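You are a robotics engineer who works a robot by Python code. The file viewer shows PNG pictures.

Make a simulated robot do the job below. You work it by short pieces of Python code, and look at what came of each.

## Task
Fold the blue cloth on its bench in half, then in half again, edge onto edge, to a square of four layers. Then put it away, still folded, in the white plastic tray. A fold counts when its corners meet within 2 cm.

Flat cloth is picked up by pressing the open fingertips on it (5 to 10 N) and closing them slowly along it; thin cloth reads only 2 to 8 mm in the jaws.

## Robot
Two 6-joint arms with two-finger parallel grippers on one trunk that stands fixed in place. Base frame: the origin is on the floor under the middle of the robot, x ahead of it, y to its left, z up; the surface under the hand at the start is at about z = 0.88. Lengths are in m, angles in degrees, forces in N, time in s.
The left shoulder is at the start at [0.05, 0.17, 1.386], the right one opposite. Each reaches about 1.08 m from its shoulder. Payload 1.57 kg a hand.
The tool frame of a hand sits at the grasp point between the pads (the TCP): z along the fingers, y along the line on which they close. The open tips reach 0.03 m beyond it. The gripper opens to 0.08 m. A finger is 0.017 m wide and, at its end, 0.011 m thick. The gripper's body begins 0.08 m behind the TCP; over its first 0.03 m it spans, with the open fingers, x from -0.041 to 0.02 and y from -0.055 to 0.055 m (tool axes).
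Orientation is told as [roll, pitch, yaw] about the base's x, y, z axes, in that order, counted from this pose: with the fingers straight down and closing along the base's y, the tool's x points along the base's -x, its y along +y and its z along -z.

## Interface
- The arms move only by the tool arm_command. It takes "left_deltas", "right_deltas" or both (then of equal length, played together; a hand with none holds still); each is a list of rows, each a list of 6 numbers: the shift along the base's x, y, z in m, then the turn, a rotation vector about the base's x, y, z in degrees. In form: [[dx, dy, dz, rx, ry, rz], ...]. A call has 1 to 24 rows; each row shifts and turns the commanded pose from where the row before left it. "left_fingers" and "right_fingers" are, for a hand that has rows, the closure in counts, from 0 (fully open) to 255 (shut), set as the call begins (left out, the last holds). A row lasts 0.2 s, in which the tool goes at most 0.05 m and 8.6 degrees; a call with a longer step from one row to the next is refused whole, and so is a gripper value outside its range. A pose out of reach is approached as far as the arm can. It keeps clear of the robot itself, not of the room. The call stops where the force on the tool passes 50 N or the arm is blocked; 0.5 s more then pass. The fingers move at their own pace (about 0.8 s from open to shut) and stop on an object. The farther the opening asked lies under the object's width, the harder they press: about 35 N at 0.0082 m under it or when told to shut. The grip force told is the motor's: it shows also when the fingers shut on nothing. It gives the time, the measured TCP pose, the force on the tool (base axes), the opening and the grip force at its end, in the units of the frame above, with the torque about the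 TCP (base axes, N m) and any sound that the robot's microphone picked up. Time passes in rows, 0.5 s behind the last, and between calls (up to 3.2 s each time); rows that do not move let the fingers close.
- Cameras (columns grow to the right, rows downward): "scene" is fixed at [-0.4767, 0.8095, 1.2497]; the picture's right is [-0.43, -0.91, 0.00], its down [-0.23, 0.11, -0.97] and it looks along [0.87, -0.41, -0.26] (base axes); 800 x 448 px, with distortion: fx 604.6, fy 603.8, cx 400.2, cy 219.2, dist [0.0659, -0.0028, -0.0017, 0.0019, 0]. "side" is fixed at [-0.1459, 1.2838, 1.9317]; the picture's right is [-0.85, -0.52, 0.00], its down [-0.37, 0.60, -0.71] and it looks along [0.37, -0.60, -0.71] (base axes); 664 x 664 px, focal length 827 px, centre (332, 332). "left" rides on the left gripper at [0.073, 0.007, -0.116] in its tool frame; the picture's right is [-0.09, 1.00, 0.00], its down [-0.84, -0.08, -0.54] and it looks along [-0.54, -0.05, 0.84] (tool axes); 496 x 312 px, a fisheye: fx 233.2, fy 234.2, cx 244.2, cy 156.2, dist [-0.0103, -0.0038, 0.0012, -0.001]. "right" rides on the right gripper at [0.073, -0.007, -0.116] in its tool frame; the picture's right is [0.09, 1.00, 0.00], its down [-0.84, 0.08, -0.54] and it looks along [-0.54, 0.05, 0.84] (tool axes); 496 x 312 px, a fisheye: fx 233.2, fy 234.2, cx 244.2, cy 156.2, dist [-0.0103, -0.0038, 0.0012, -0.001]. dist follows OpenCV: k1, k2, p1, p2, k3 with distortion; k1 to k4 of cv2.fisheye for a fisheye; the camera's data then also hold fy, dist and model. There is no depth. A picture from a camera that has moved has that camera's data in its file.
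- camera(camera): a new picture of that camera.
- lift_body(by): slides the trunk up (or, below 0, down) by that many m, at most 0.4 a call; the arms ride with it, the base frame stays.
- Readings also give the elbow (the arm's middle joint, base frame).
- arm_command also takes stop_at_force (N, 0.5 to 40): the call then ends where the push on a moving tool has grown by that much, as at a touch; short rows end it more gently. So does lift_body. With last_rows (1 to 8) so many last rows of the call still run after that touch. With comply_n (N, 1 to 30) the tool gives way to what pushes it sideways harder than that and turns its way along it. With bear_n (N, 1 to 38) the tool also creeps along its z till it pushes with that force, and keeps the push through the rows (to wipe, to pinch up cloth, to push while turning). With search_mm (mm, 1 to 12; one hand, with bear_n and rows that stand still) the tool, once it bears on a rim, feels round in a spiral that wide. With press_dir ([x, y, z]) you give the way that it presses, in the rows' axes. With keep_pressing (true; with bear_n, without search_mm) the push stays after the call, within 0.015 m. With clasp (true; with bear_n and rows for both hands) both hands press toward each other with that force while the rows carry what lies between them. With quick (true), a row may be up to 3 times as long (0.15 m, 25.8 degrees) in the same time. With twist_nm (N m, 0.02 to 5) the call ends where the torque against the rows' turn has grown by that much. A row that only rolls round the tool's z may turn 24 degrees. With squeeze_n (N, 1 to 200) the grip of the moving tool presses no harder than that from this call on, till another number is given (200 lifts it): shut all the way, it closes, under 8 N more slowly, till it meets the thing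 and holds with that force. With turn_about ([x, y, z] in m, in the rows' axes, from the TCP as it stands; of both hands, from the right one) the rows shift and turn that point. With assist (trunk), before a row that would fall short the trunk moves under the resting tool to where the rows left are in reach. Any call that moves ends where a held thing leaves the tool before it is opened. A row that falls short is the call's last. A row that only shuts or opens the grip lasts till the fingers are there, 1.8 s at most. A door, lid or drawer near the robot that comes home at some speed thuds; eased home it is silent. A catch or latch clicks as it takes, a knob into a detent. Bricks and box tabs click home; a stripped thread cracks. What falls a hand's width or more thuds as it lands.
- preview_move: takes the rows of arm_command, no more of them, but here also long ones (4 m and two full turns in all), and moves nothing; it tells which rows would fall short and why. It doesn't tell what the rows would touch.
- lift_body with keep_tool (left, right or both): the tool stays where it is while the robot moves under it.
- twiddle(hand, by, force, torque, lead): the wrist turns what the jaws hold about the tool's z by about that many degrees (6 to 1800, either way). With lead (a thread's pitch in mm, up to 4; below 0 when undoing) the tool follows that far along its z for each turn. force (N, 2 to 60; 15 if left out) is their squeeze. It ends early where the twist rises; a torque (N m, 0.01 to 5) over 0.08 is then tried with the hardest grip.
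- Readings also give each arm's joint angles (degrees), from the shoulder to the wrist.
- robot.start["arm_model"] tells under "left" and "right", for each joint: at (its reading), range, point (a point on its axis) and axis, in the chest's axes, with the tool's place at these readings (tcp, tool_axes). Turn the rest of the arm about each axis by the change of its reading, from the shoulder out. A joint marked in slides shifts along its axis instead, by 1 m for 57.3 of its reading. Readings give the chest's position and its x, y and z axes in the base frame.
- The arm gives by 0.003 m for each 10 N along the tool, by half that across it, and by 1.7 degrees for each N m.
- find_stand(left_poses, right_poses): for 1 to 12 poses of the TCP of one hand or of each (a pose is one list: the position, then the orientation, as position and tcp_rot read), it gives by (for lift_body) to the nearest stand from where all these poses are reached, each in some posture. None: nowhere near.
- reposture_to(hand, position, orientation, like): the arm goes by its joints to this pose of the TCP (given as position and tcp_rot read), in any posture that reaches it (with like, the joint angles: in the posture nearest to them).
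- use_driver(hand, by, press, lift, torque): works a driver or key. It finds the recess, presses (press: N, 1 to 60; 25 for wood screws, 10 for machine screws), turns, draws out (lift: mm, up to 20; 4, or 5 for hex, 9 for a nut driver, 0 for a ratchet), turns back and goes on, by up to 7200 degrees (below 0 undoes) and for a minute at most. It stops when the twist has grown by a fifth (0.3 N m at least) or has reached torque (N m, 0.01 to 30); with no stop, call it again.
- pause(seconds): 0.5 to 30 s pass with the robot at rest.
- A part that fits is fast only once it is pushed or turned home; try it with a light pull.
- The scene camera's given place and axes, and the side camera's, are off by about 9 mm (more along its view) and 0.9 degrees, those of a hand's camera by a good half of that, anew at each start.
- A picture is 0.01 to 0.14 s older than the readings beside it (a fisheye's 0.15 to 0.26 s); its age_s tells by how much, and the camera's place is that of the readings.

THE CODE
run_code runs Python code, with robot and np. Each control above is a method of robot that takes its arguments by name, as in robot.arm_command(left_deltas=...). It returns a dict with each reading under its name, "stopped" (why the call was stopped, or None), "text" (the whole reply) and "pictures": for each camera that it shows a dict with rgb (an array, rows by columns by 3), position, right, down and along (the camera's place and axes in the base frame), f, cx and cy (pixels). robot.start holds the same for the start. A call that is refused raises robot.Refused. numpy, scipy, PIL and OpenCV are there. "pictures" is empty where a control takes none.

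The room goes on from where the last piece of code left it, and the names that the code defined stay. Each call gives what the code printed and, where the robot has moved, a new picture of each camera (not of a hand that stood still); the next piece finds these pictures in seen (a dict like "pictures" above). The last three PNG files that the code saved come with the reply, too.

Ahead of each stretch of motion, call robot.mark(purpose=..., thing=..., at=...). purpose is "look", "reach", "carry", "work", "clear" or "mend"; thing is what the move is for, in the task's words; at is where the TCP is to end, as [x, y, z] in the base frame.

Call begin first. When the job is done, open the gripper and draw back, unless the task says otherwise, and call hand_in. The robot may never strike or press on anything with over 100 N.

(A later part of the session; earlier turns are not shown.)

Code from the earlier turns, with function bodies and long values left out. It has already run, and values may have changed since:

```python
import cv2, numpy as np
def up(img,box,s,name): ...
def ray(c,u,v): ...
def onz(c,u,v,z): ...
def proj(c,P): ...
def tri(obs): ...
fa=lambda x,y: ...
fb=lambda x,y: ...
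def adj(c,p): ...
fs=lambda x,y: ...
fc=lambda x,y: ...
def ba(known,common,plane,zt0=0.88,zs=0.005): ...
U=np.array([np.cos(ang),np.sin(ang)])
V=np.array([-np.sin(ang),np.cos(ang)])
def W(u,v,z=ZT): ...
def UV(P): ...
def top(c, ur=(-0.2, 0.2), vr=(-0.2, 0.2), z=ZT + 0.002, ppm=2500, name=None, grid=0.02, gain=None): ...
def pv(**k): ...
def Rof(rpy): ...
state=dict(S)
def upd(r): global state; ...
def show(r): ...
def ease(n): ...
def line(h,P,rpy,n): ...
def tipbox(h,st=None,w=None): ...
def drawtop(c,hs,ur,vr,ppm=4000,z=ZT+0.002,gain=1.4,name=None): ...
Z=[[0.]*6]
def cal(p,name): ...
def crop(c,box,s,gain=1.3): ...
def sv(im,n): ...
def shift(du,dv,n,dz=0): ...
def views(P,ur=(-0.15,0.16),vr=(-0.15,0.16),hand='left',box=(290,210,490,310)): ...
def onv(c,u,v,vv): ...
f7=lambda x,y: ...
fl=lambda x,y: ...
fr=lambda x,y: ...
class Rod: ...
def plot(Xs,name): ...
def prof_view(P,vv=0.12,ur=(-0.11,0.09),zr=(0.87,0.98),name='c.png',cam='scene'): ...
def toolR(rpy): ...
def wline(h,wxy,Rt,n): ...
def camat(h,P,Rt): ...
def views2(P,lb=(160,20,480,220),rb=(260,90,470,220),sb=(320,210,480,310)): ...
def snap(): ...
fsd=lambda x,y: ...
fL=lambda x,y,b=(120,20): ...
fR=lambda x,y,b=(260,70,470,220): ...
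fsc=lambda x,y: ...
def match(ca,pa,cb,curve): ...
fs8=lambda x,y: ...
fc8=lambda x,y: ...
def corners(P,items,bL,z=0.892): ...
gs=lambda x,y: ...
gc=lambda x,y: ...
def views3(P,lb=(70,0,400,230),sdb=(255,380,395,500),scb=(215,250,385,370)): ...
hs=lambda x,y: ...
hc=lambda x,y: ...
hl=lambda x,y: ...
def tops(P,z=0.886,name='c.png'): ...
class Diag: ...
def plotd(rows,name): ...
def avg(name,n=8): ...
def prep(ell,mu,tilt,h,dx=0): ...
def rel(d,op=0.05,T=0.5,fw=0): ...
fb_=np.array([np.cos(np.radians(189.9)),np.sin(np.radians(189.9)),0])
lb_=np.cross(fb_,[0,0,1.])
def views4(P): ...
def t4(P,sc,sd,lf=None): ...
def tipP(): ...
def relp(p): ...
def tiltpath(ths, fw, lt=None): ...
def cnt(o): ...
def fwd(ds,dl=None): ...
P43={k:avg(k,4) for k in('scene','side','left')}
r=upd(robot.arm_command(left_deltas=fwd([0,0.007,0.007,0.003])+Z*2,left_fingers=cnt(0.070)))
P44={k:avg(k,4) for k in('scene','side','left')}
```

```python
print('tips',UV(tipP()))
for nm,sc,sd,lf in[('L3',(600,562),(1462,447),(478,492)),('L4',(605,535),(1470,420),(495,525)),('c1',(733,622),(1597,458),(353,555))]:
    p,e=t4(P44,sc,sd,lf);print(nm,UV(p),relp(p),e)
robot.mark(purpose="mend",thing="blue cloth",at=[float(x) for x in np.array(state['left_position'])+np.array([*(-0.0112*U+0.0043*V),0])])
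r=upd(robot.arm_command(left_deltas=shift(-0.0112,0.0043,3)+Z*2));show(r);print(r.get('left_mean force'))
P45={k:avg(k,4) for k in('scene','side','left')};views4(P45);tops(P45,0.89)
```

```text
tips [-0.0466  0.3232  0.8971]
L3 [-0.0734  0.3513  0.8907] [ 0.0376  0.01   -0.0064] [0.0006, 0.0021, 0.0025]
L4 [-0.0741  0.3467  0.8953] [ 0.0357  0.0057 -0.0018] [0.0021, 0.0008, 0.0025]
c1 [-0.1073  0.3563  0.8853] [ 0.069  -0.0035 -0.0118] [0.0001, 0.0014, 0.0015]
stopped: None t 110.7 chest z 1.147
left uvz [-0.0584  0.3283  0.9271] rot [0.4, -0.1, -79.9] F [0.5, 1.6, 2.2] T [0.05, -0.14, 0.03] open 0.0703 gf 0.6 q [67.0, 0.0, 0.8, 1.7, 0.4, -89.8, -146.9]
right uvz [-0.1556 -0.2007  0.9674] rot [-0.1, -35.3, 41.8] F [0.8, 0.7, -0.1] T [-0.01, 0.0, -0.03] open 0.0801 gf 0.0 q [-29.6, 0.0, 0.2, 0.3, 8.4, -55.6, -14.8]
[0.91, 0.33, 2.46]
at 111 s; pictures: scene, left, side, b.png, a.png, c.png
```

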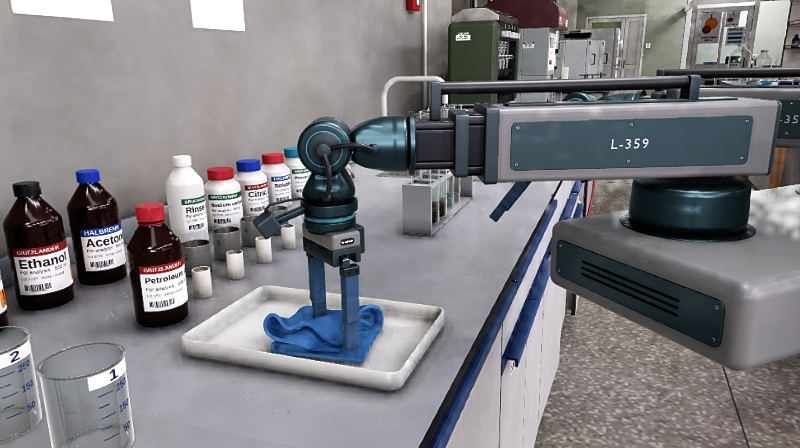

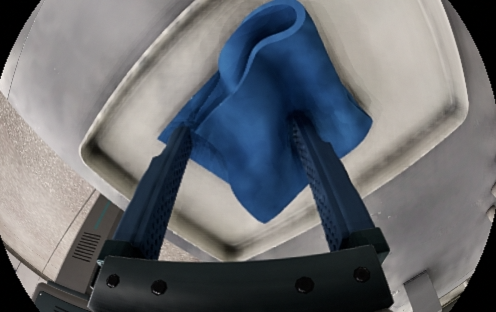

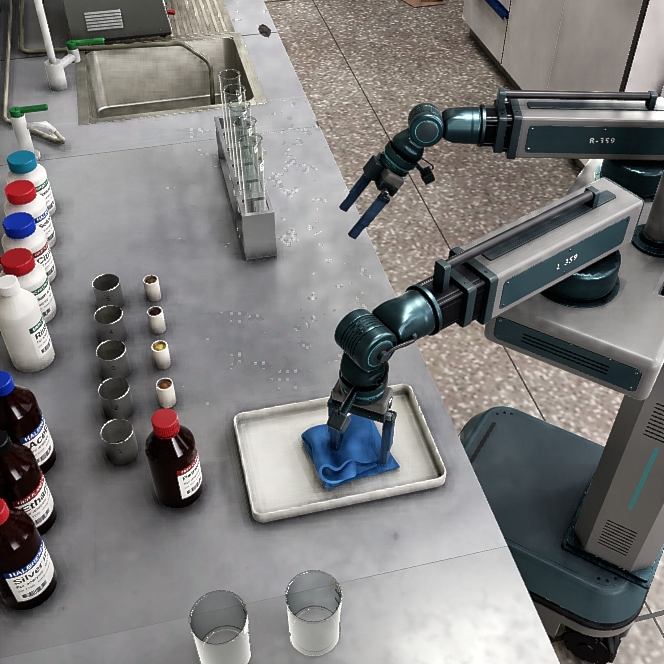

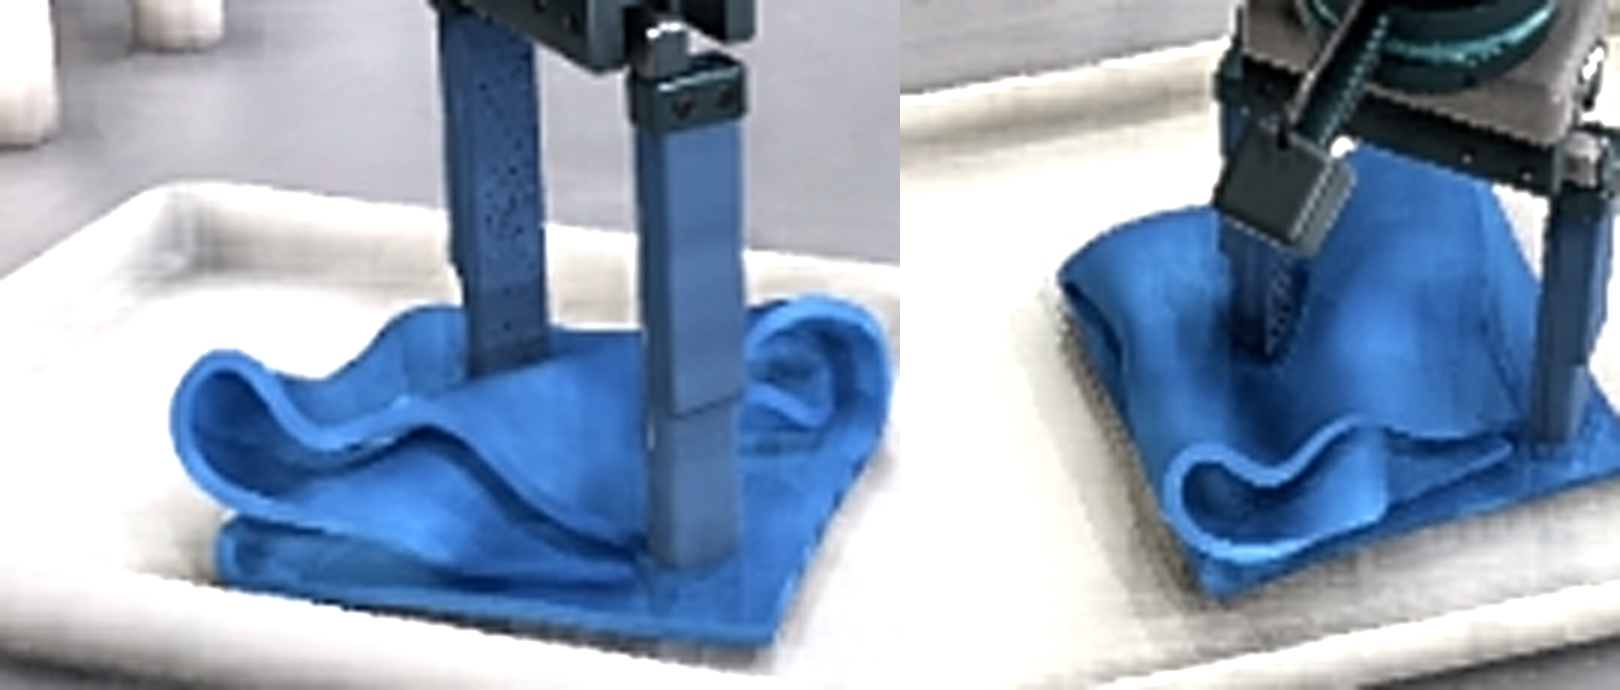

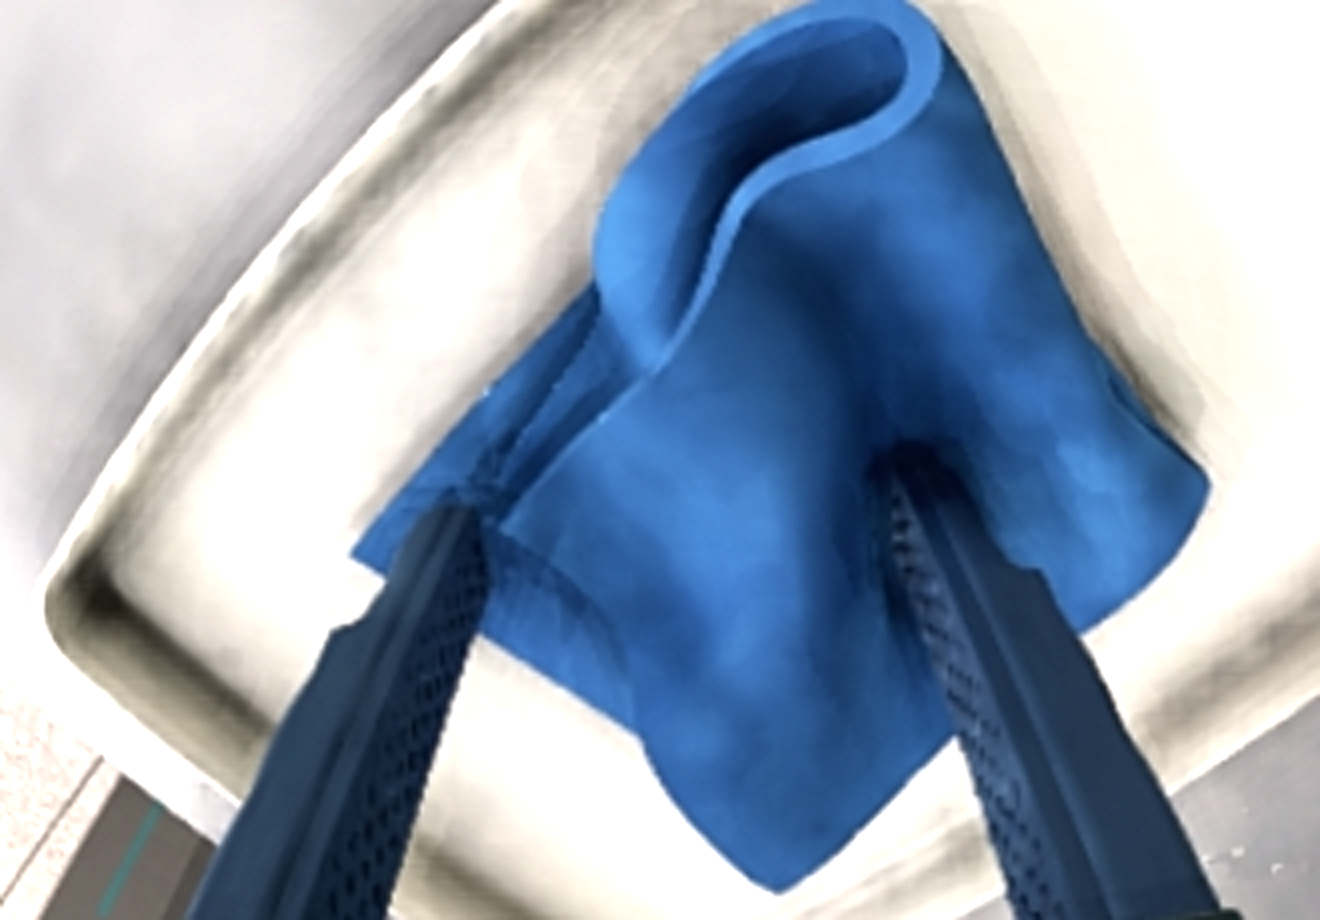

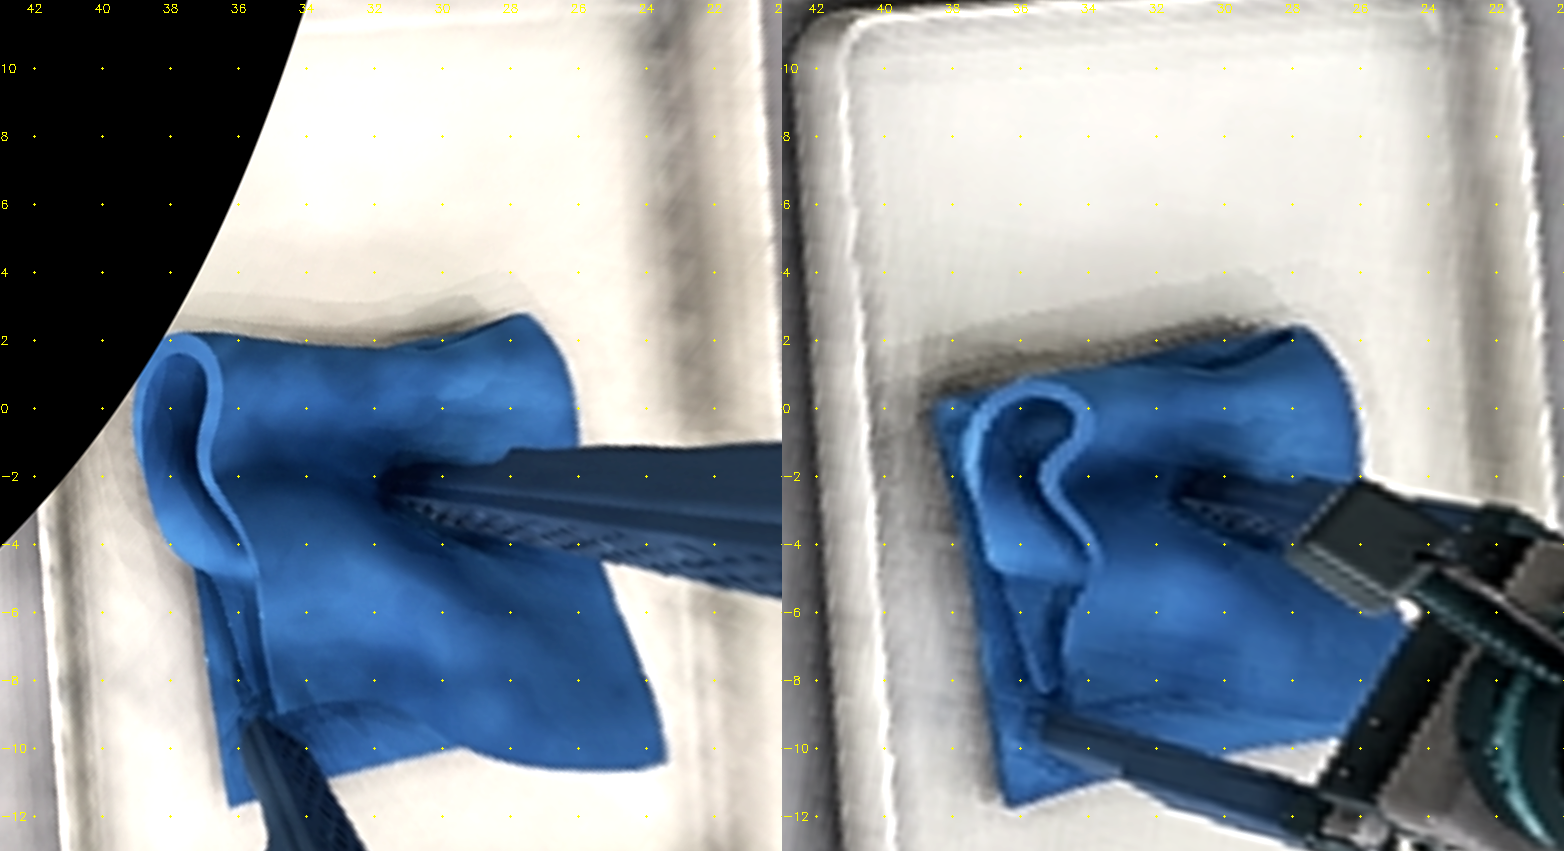

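```python
def tiltrow(deg,extra=0):
    d=-fb_*0.03*np.radians(deg)+fb_*extra
    return [float(a) for a in [*d,*(lb_*deg)]]
rows=shift(0.05,-0.010,6)+[tiltrow(1.2),tiltrow(1.1)]+Z*2
robot.mark(purpose="mend",thing="blue cloth",at=[float(x) for x in np.array(state['left_position'])+np.array([*(0.05*U-0.01*V),0])])
r=upd(robot.arm_command(left_deltas=rows));show(r);print(r.get('left_mean force'))
P46={k:avg(k,4) for k in('scene','side','left')}
def views5(P,du=0):
    sv(np.hstack([crop(P['scene'],(225,260,375,375),6,1.3),crop(P['side'],(255,390,385,505),6,1.3)]),'b.png')
    sv(crop(P['left'],(70,0,400,230),4,1.4),'a.png')
def t5(P,sc,sd,lf=None):
    obs=[]
    if sc: obs.append((cal(P,'scene'),225+sc[0]/6,260+sc[1]/6))
    if sd: obs.append((cal(P,'side'),255+(sd[0]-900)/6,390+sd[1]/6))
    if lf: obs.append((P['left'],70+lf[0]/4,lf[1]/4))
    return tri(obs)
views5(P46);tops(P46,0.89)
```

```text
stopped: None t 112.8 chest z 1.147
left uvz [-0.0071  0.3175  0.9282] rot [-1.6, -0.1, -80.1] F [-0.3, 0.2, 3.6] T [0.0, -0.14, -0.01] open 0.0699 gf 0.1 q [62.5, 0.0, 2.1, 3.0, -1.3, -91.0, -142.6]
right uvz [-0.1558 -0.2007  0.9675] rot [-0.1, -35.3, 41.8] F [0.1, 0.1, -0.3] T [0.0, 0.01, 0.03] open 0.0801 gf 0.0 q [-29.6, 0.0, 0.2, 0.3, 8.4, -55.6, -14.8]
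[-0.76, -0.39, 4.64]
at 113 s; pictures: scene, left, side, b.png, a.png, c.png
```

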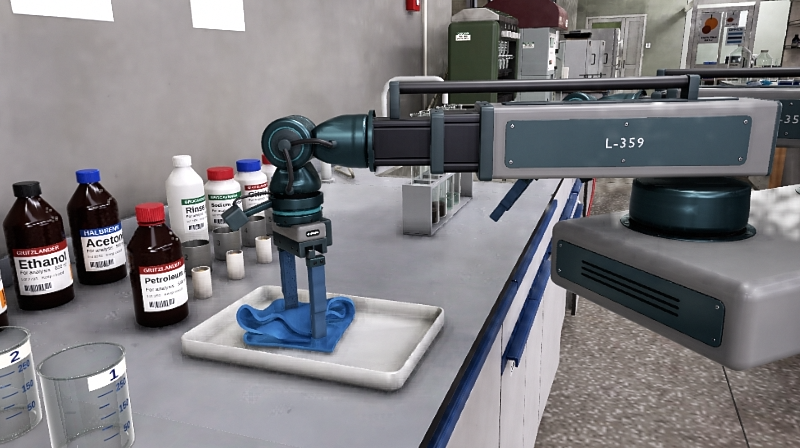

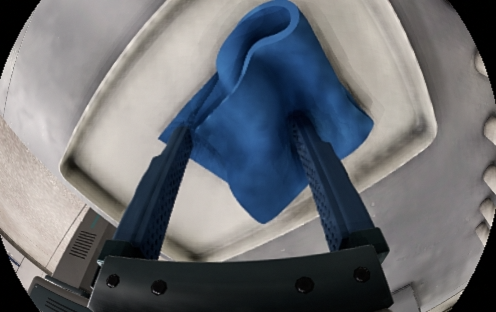

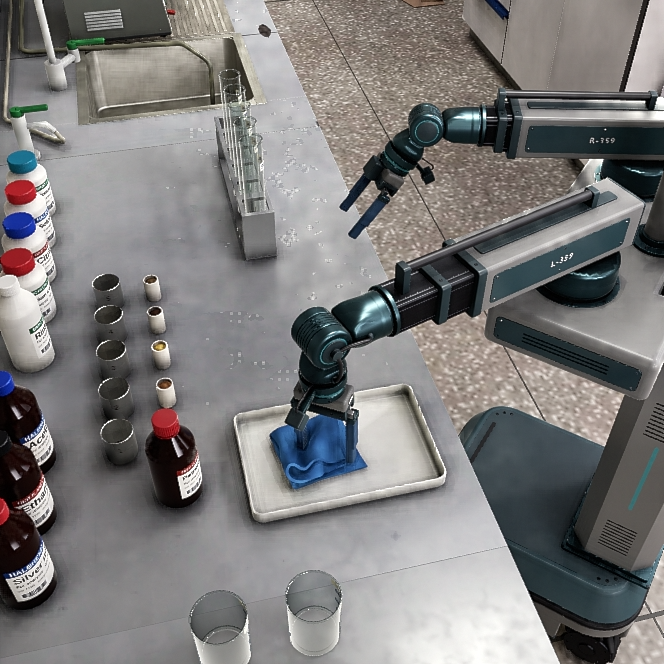

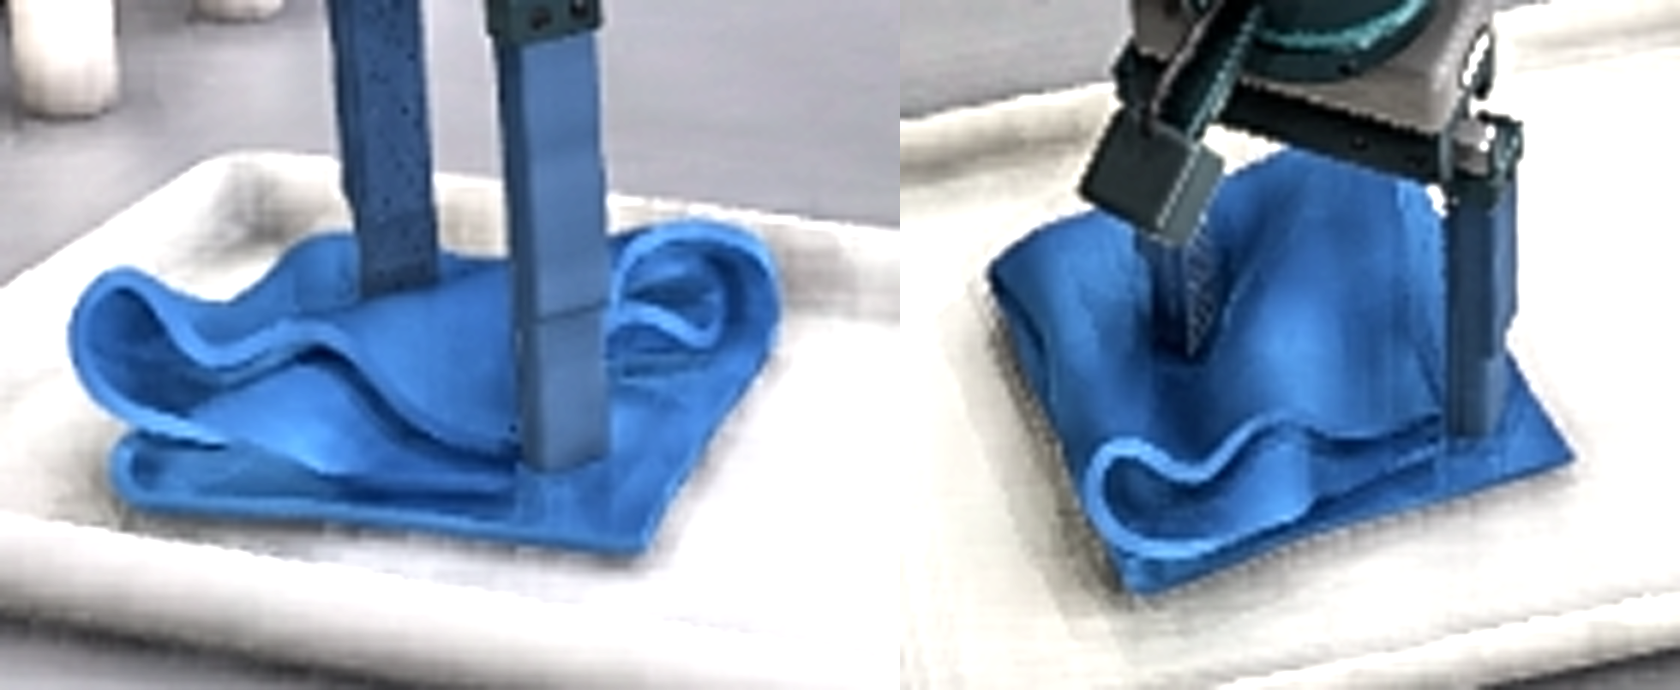

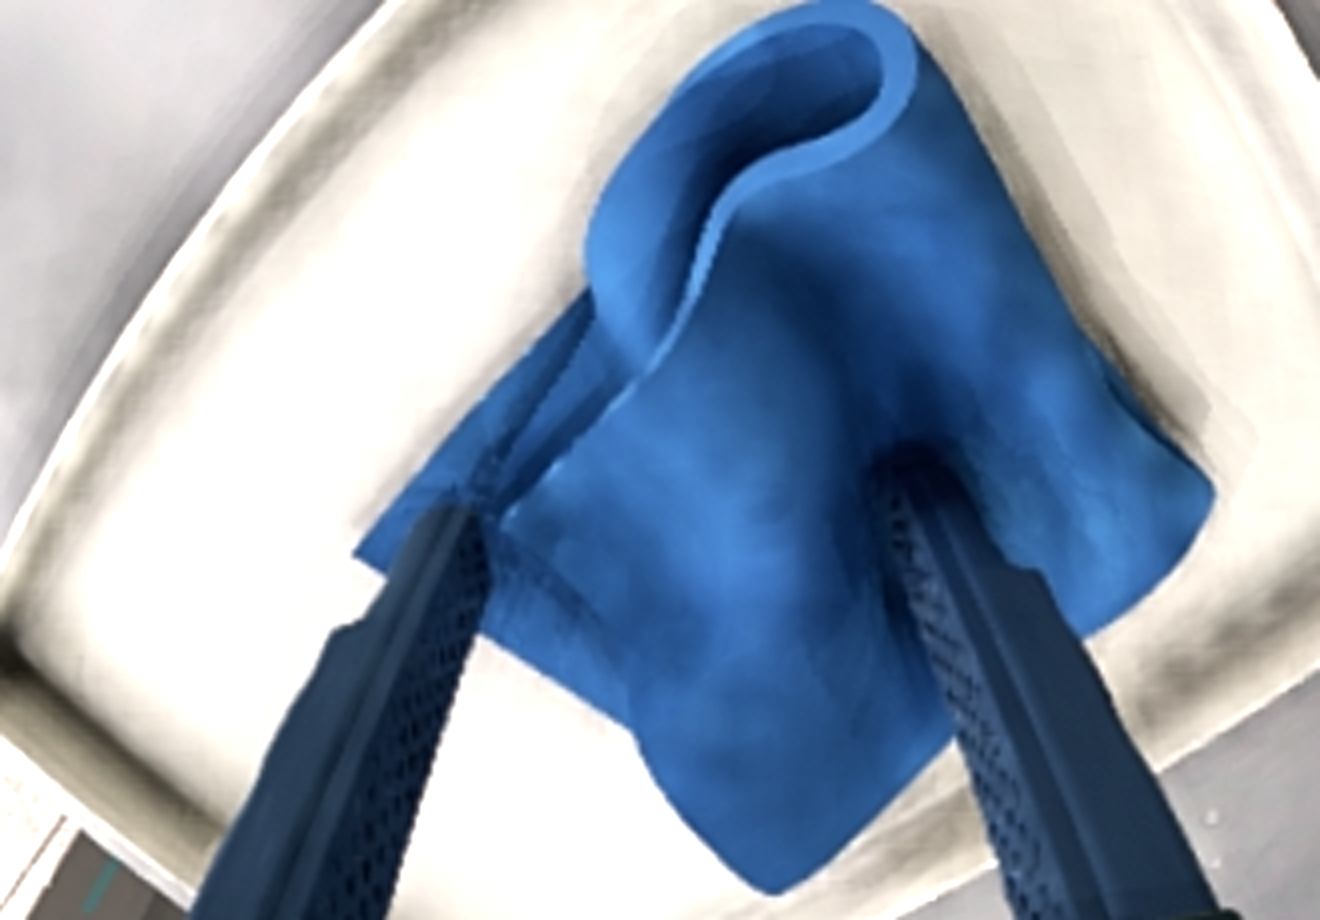

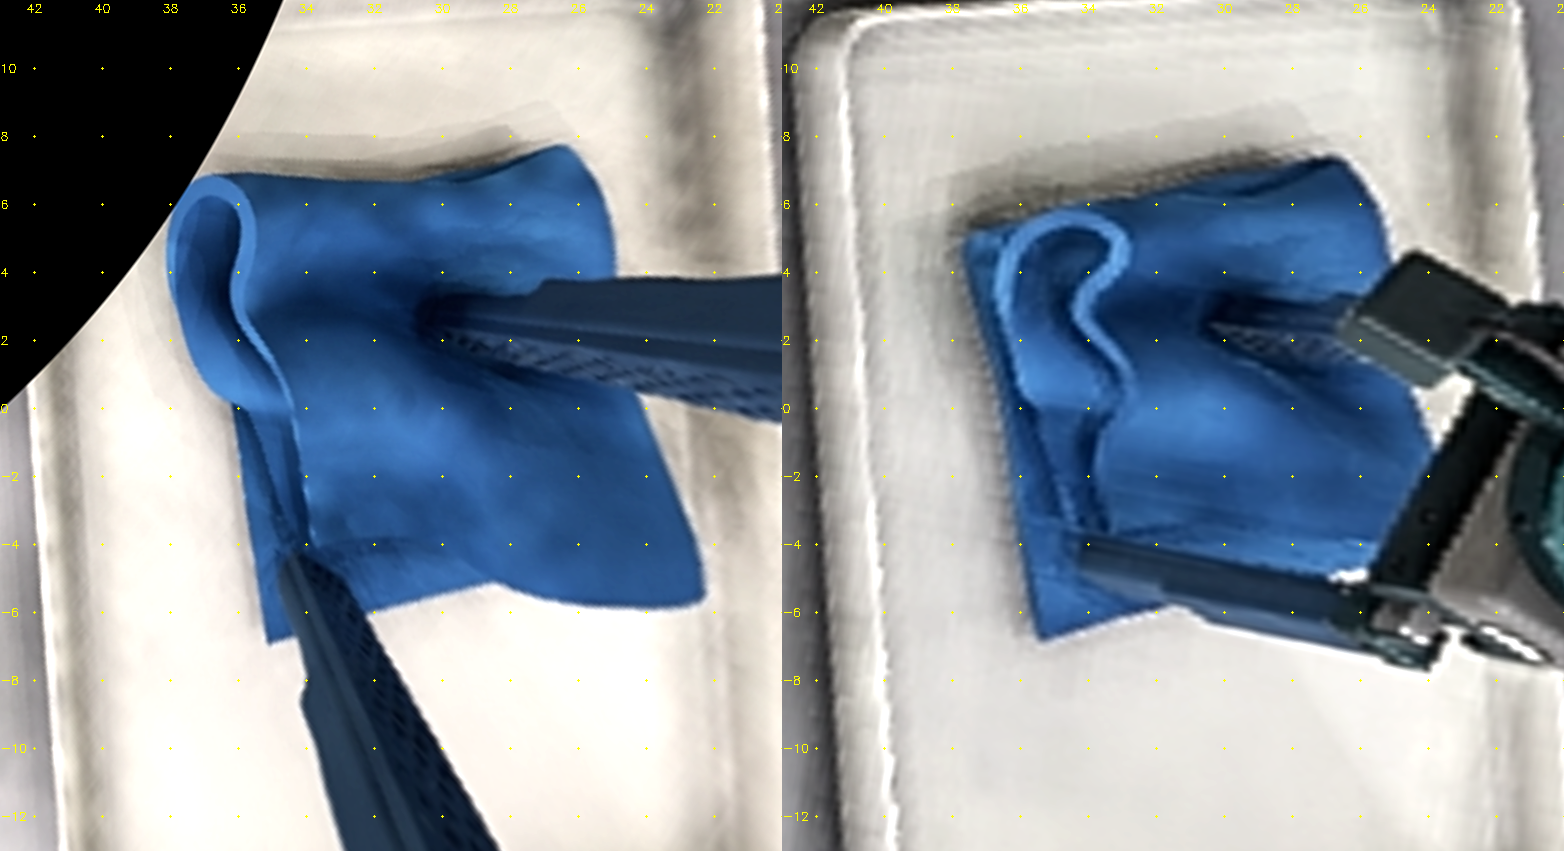

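```python
robot.mark(purpose="mend",thing="blue cloth",at=[float(x) for x in np.array(state['left_position'])-fb_*0.029])
r=upd(robot.arm_command(left_deltas=fwd([0,-0.005,-0.007])+Z*3,left_fingers=cnt(0.046)));show(r);print(r.get('left_mean force'))
P47={k:avg(k,4) for k in('scene','side','left')};views5(P47)
```

```text
stopped: None t 115.2 chest z 1.147
left uvz [0.0038 0.3121 0.9276] rot [-2.0, 0.2, -79.9] F [-1.1, 0.1, 3.6] T [0.01, -0.03, 0.01] open 0.0457 gf 0.0 q [61.2, 0.0, 2.4, 3.3, -1.6, -91.1, -141.3]
right uvz [-0.1557 -0.2007  0.9675] rot [-0.1, -35.3, 41.8] F [-0.7, 0.3, -0.1] T [0.0, -0.02, 0.0] open 0.0801 gf 0.0 q [-29.6, 0.0, 0.2, 0.3, 8.4, -55.6, -14.8]
[-1.11, -0.1, 3.75]
at 115 s; pictures: scene, left, side, b.png, a.png
```

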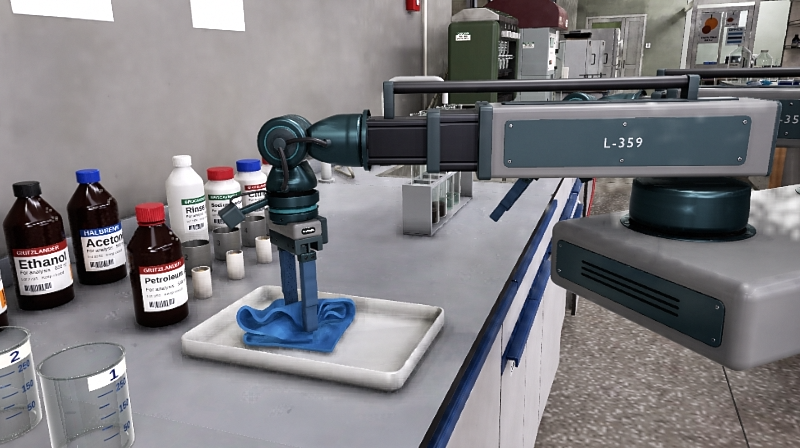

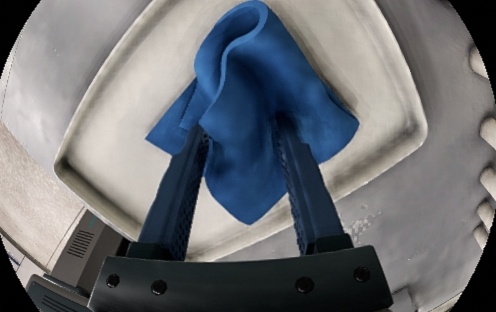

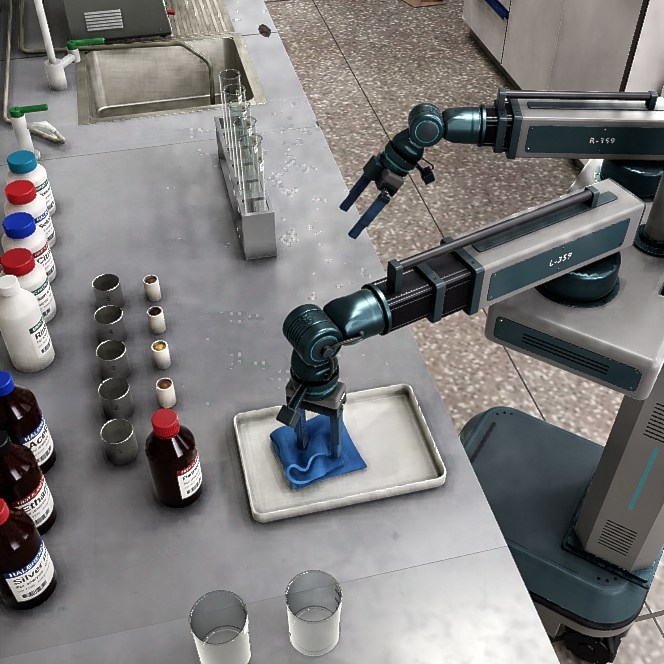

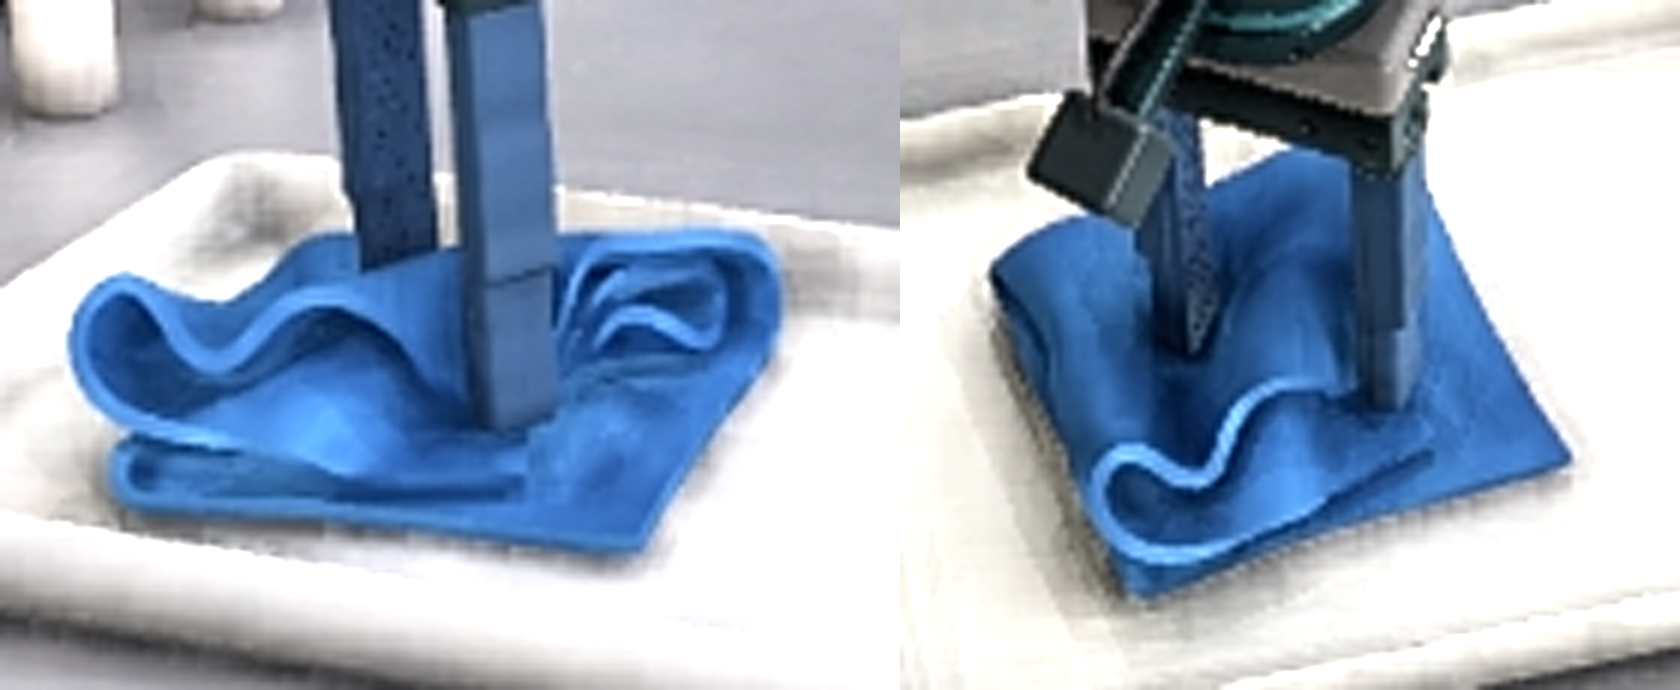

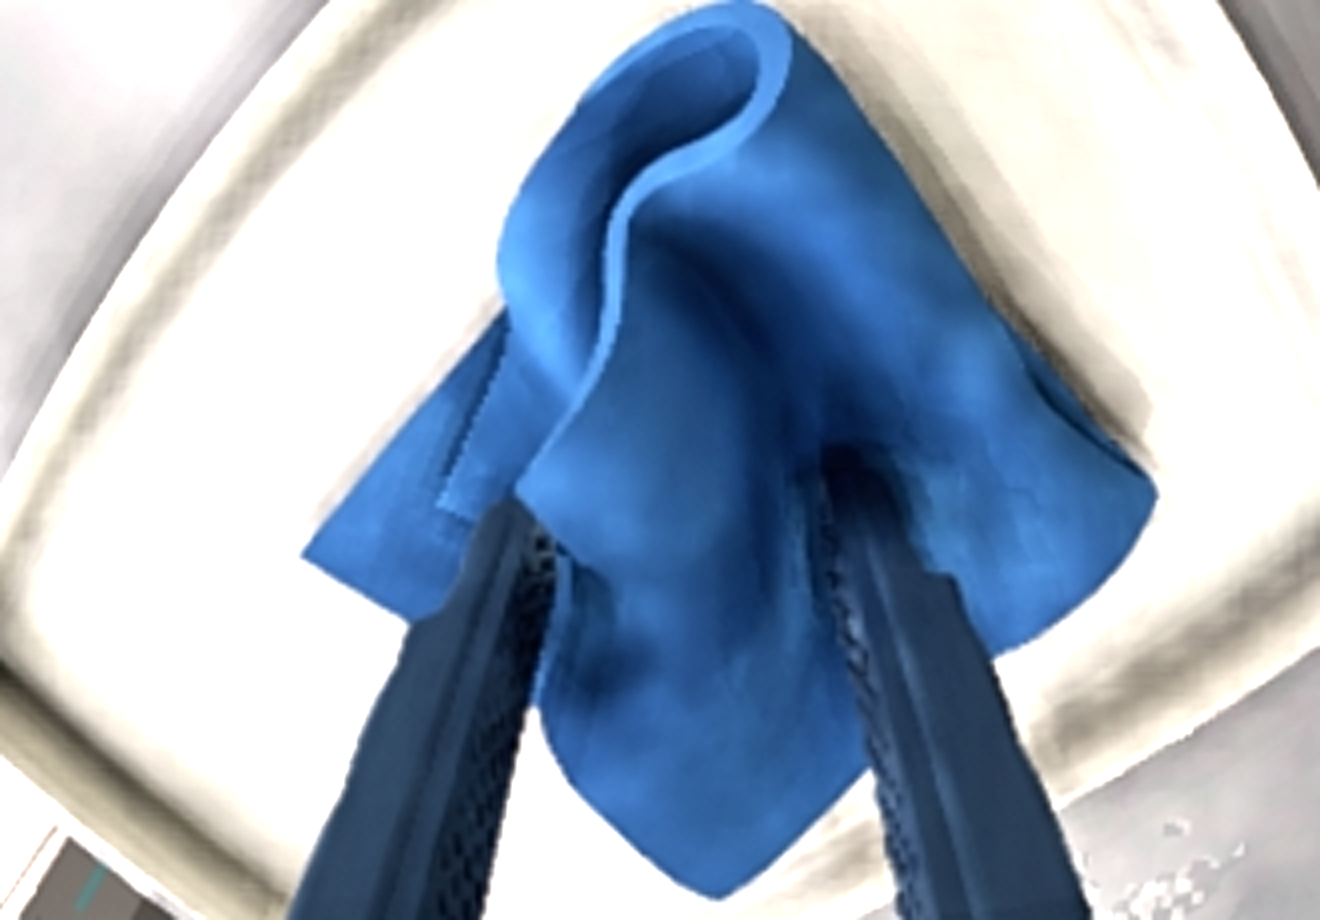

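```python
r=upd(robot.arm_command(left_deltas=[tiltrow(-2.7),tiltrow(-2.6)]+Z*2));show(r);print(r.get('left_mean force'))
P48={k:avg(k,4) for k in('scene','side','left')};views5(P48)
sv(crop(P48['scene'],(265,285,360,355),14,1.3),'c.png')
```

```text
stopped: None t 116.1 chest z 1.147
left uvz [0.0011 0.3132 0.9265] rot [3.3, 0.0, -80.2] F [-0.4, 0.1, 1.4] T [-0.02, -0.07, -0.01] open 0.0455 gf 0.0 q [63.4, 0.0, 2.0, 2.9, 2.6, -87.9, -143.5]
right uvz [-0.1556 -0.2007  0.9673] rot [-0.1, -35.3, 41.8] F [-0.2, -0.5, -0.3] T [-0.01, -0.01, -0.02] open 0.0801 gf 0.1 q [-29.6, 0.0, 0.2, 0.3, 8.4, -55.6, -14.8]
[0.04, 0.26, 1.18]
at 116 s; pictures: scene, left, side, b.png, a.png, c.png
```

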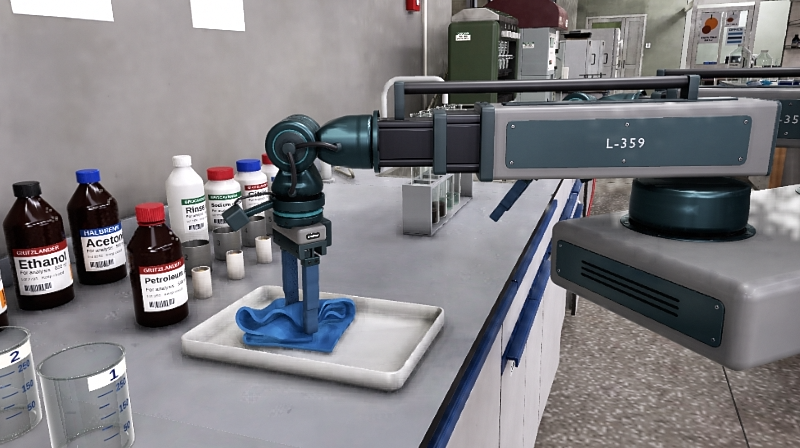

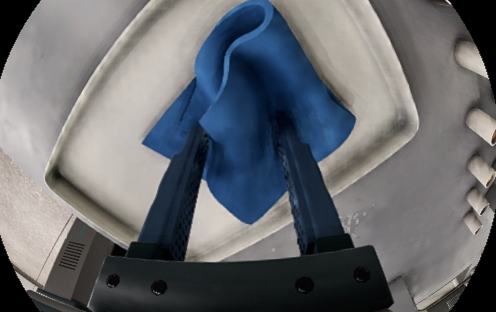

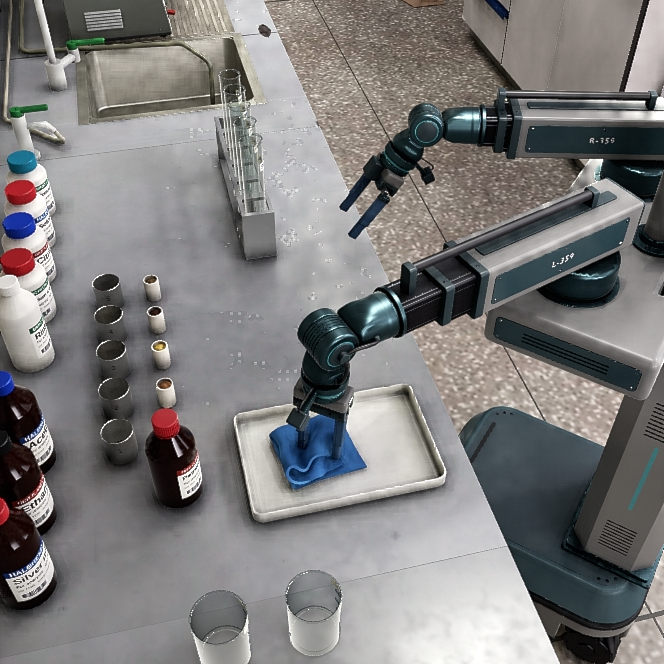

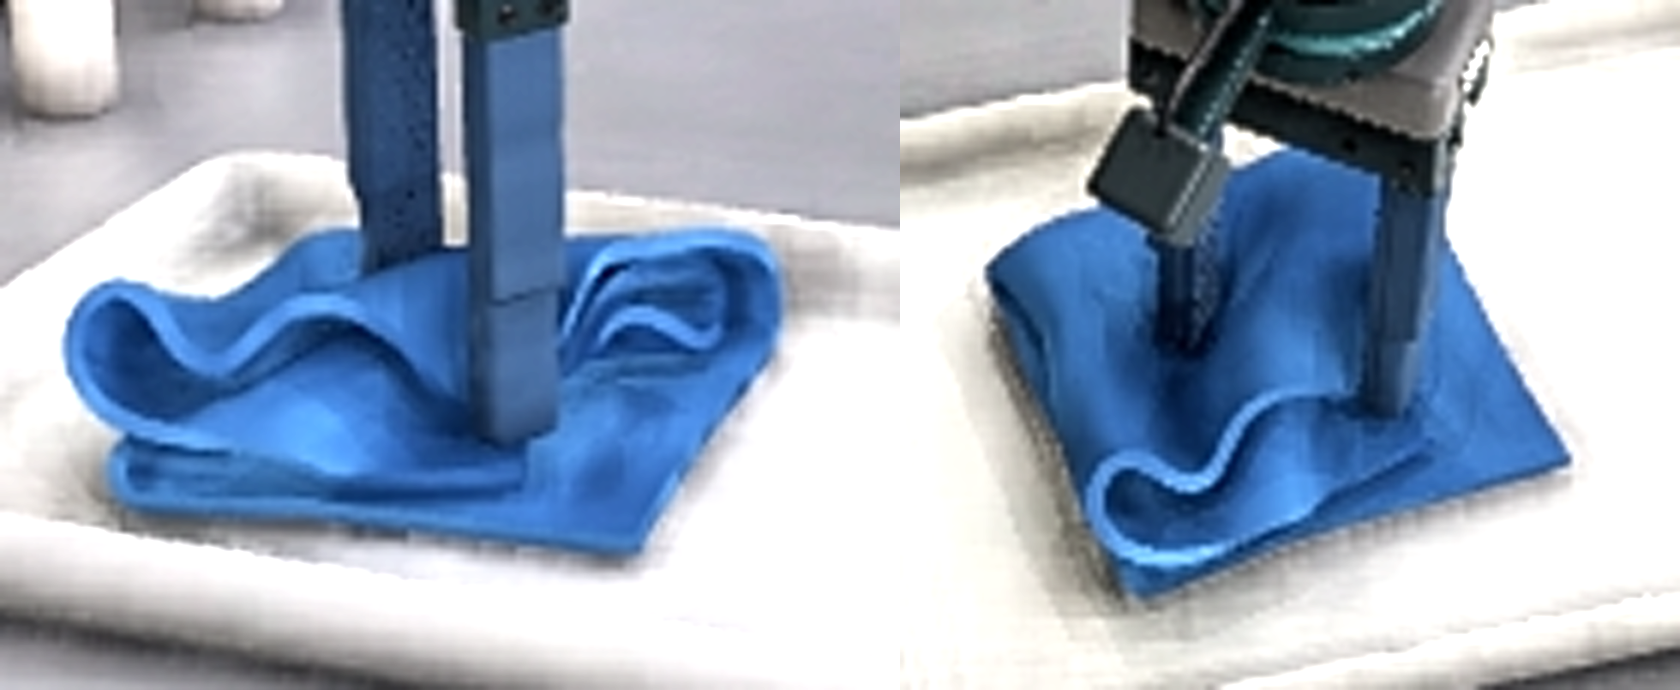

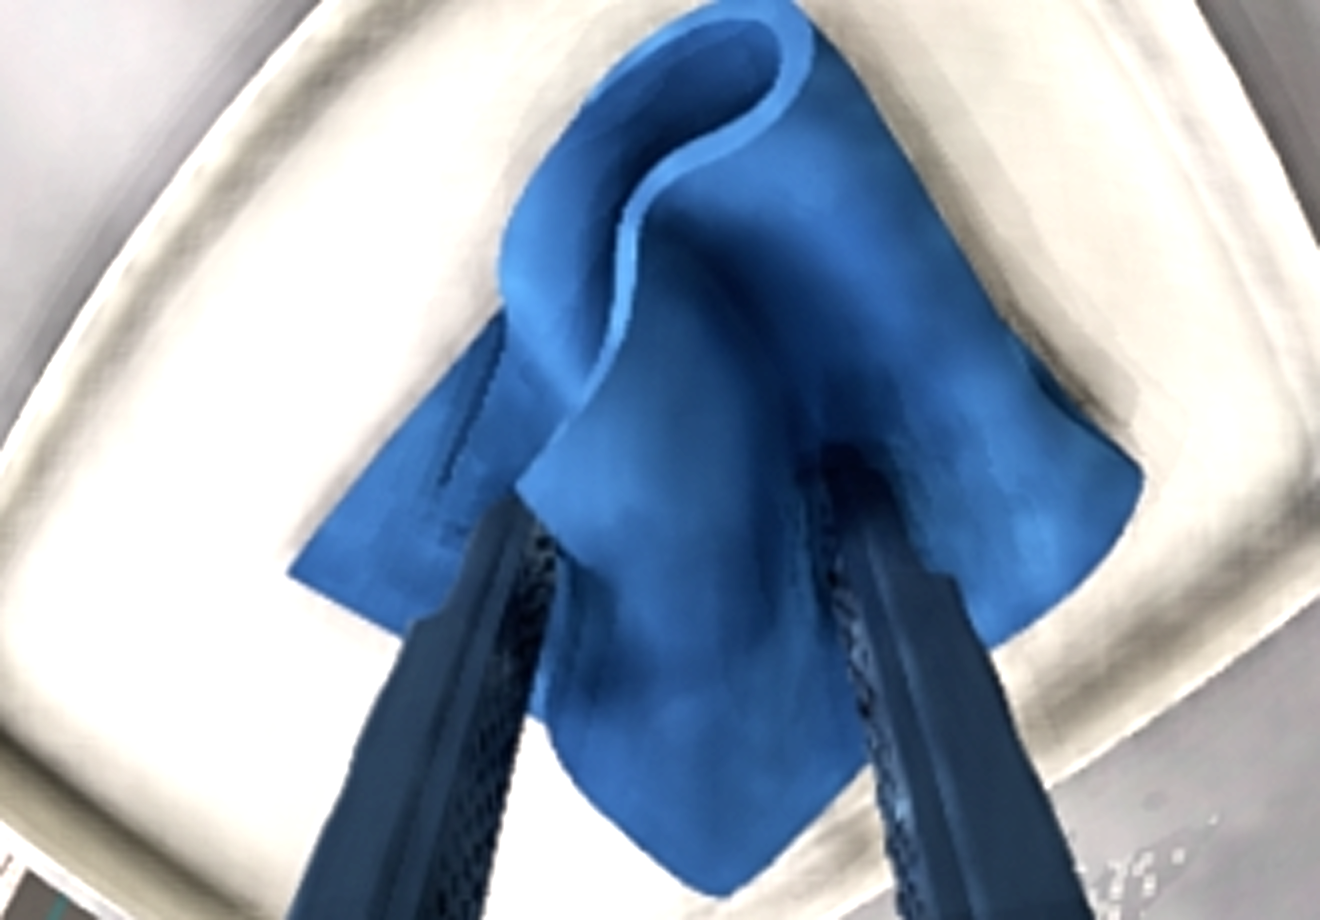

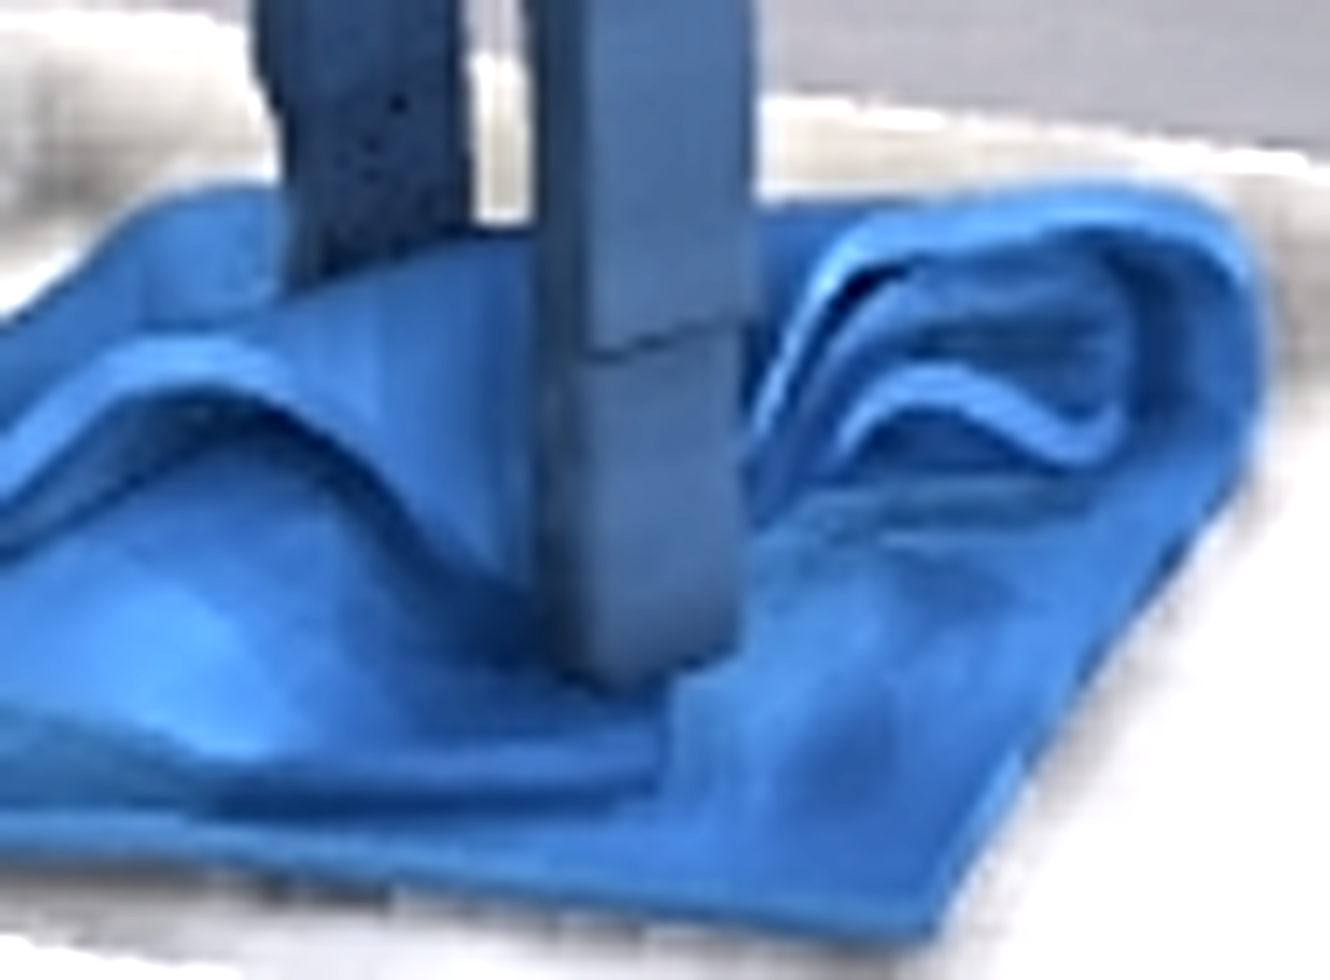

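```python
r=upd(robot.arm_command(left_deltas=fwd([0,-0.004,-0.005])+Z*2,left_fingers=cnt(0.027)));show(r);print(r.get('left_mean force'))
P49={k:avg(k,4) for k in('scene','side','left')};views5(P49)
sv(crop(P49['scene'],(265,285,360,355),14,1.3),'c.png')
```

```text
stopped: None t 118.5 chest z 1.147
left uvz [0.0092 0.3089 0.9267] rot [3.3, -0.2, -80.1] F [1.1, -0.2, 1.7] T [0.04, -0.04, 0.0] open 0.0267 gf 1.1 q [62.6, 0.0, 2.1, 3.0, 2.8, -88.1, -142.8]
right uvz [-0.1555 -0.2007  0.9673] rot [-0.1, -35.3, 41.8] F [-0.7, -0.4, 0.2] T [0.02, -0.03, 0.0] open 0.0801 gf 0.1 q [-29.6, 0.0, 0.2, 0.3, 8.4, -55.6, -14.8]
[-0.26, 0.01, 1.51]
at 119 s; pictures: scene, left, side, b.png, a.png, c.png
```

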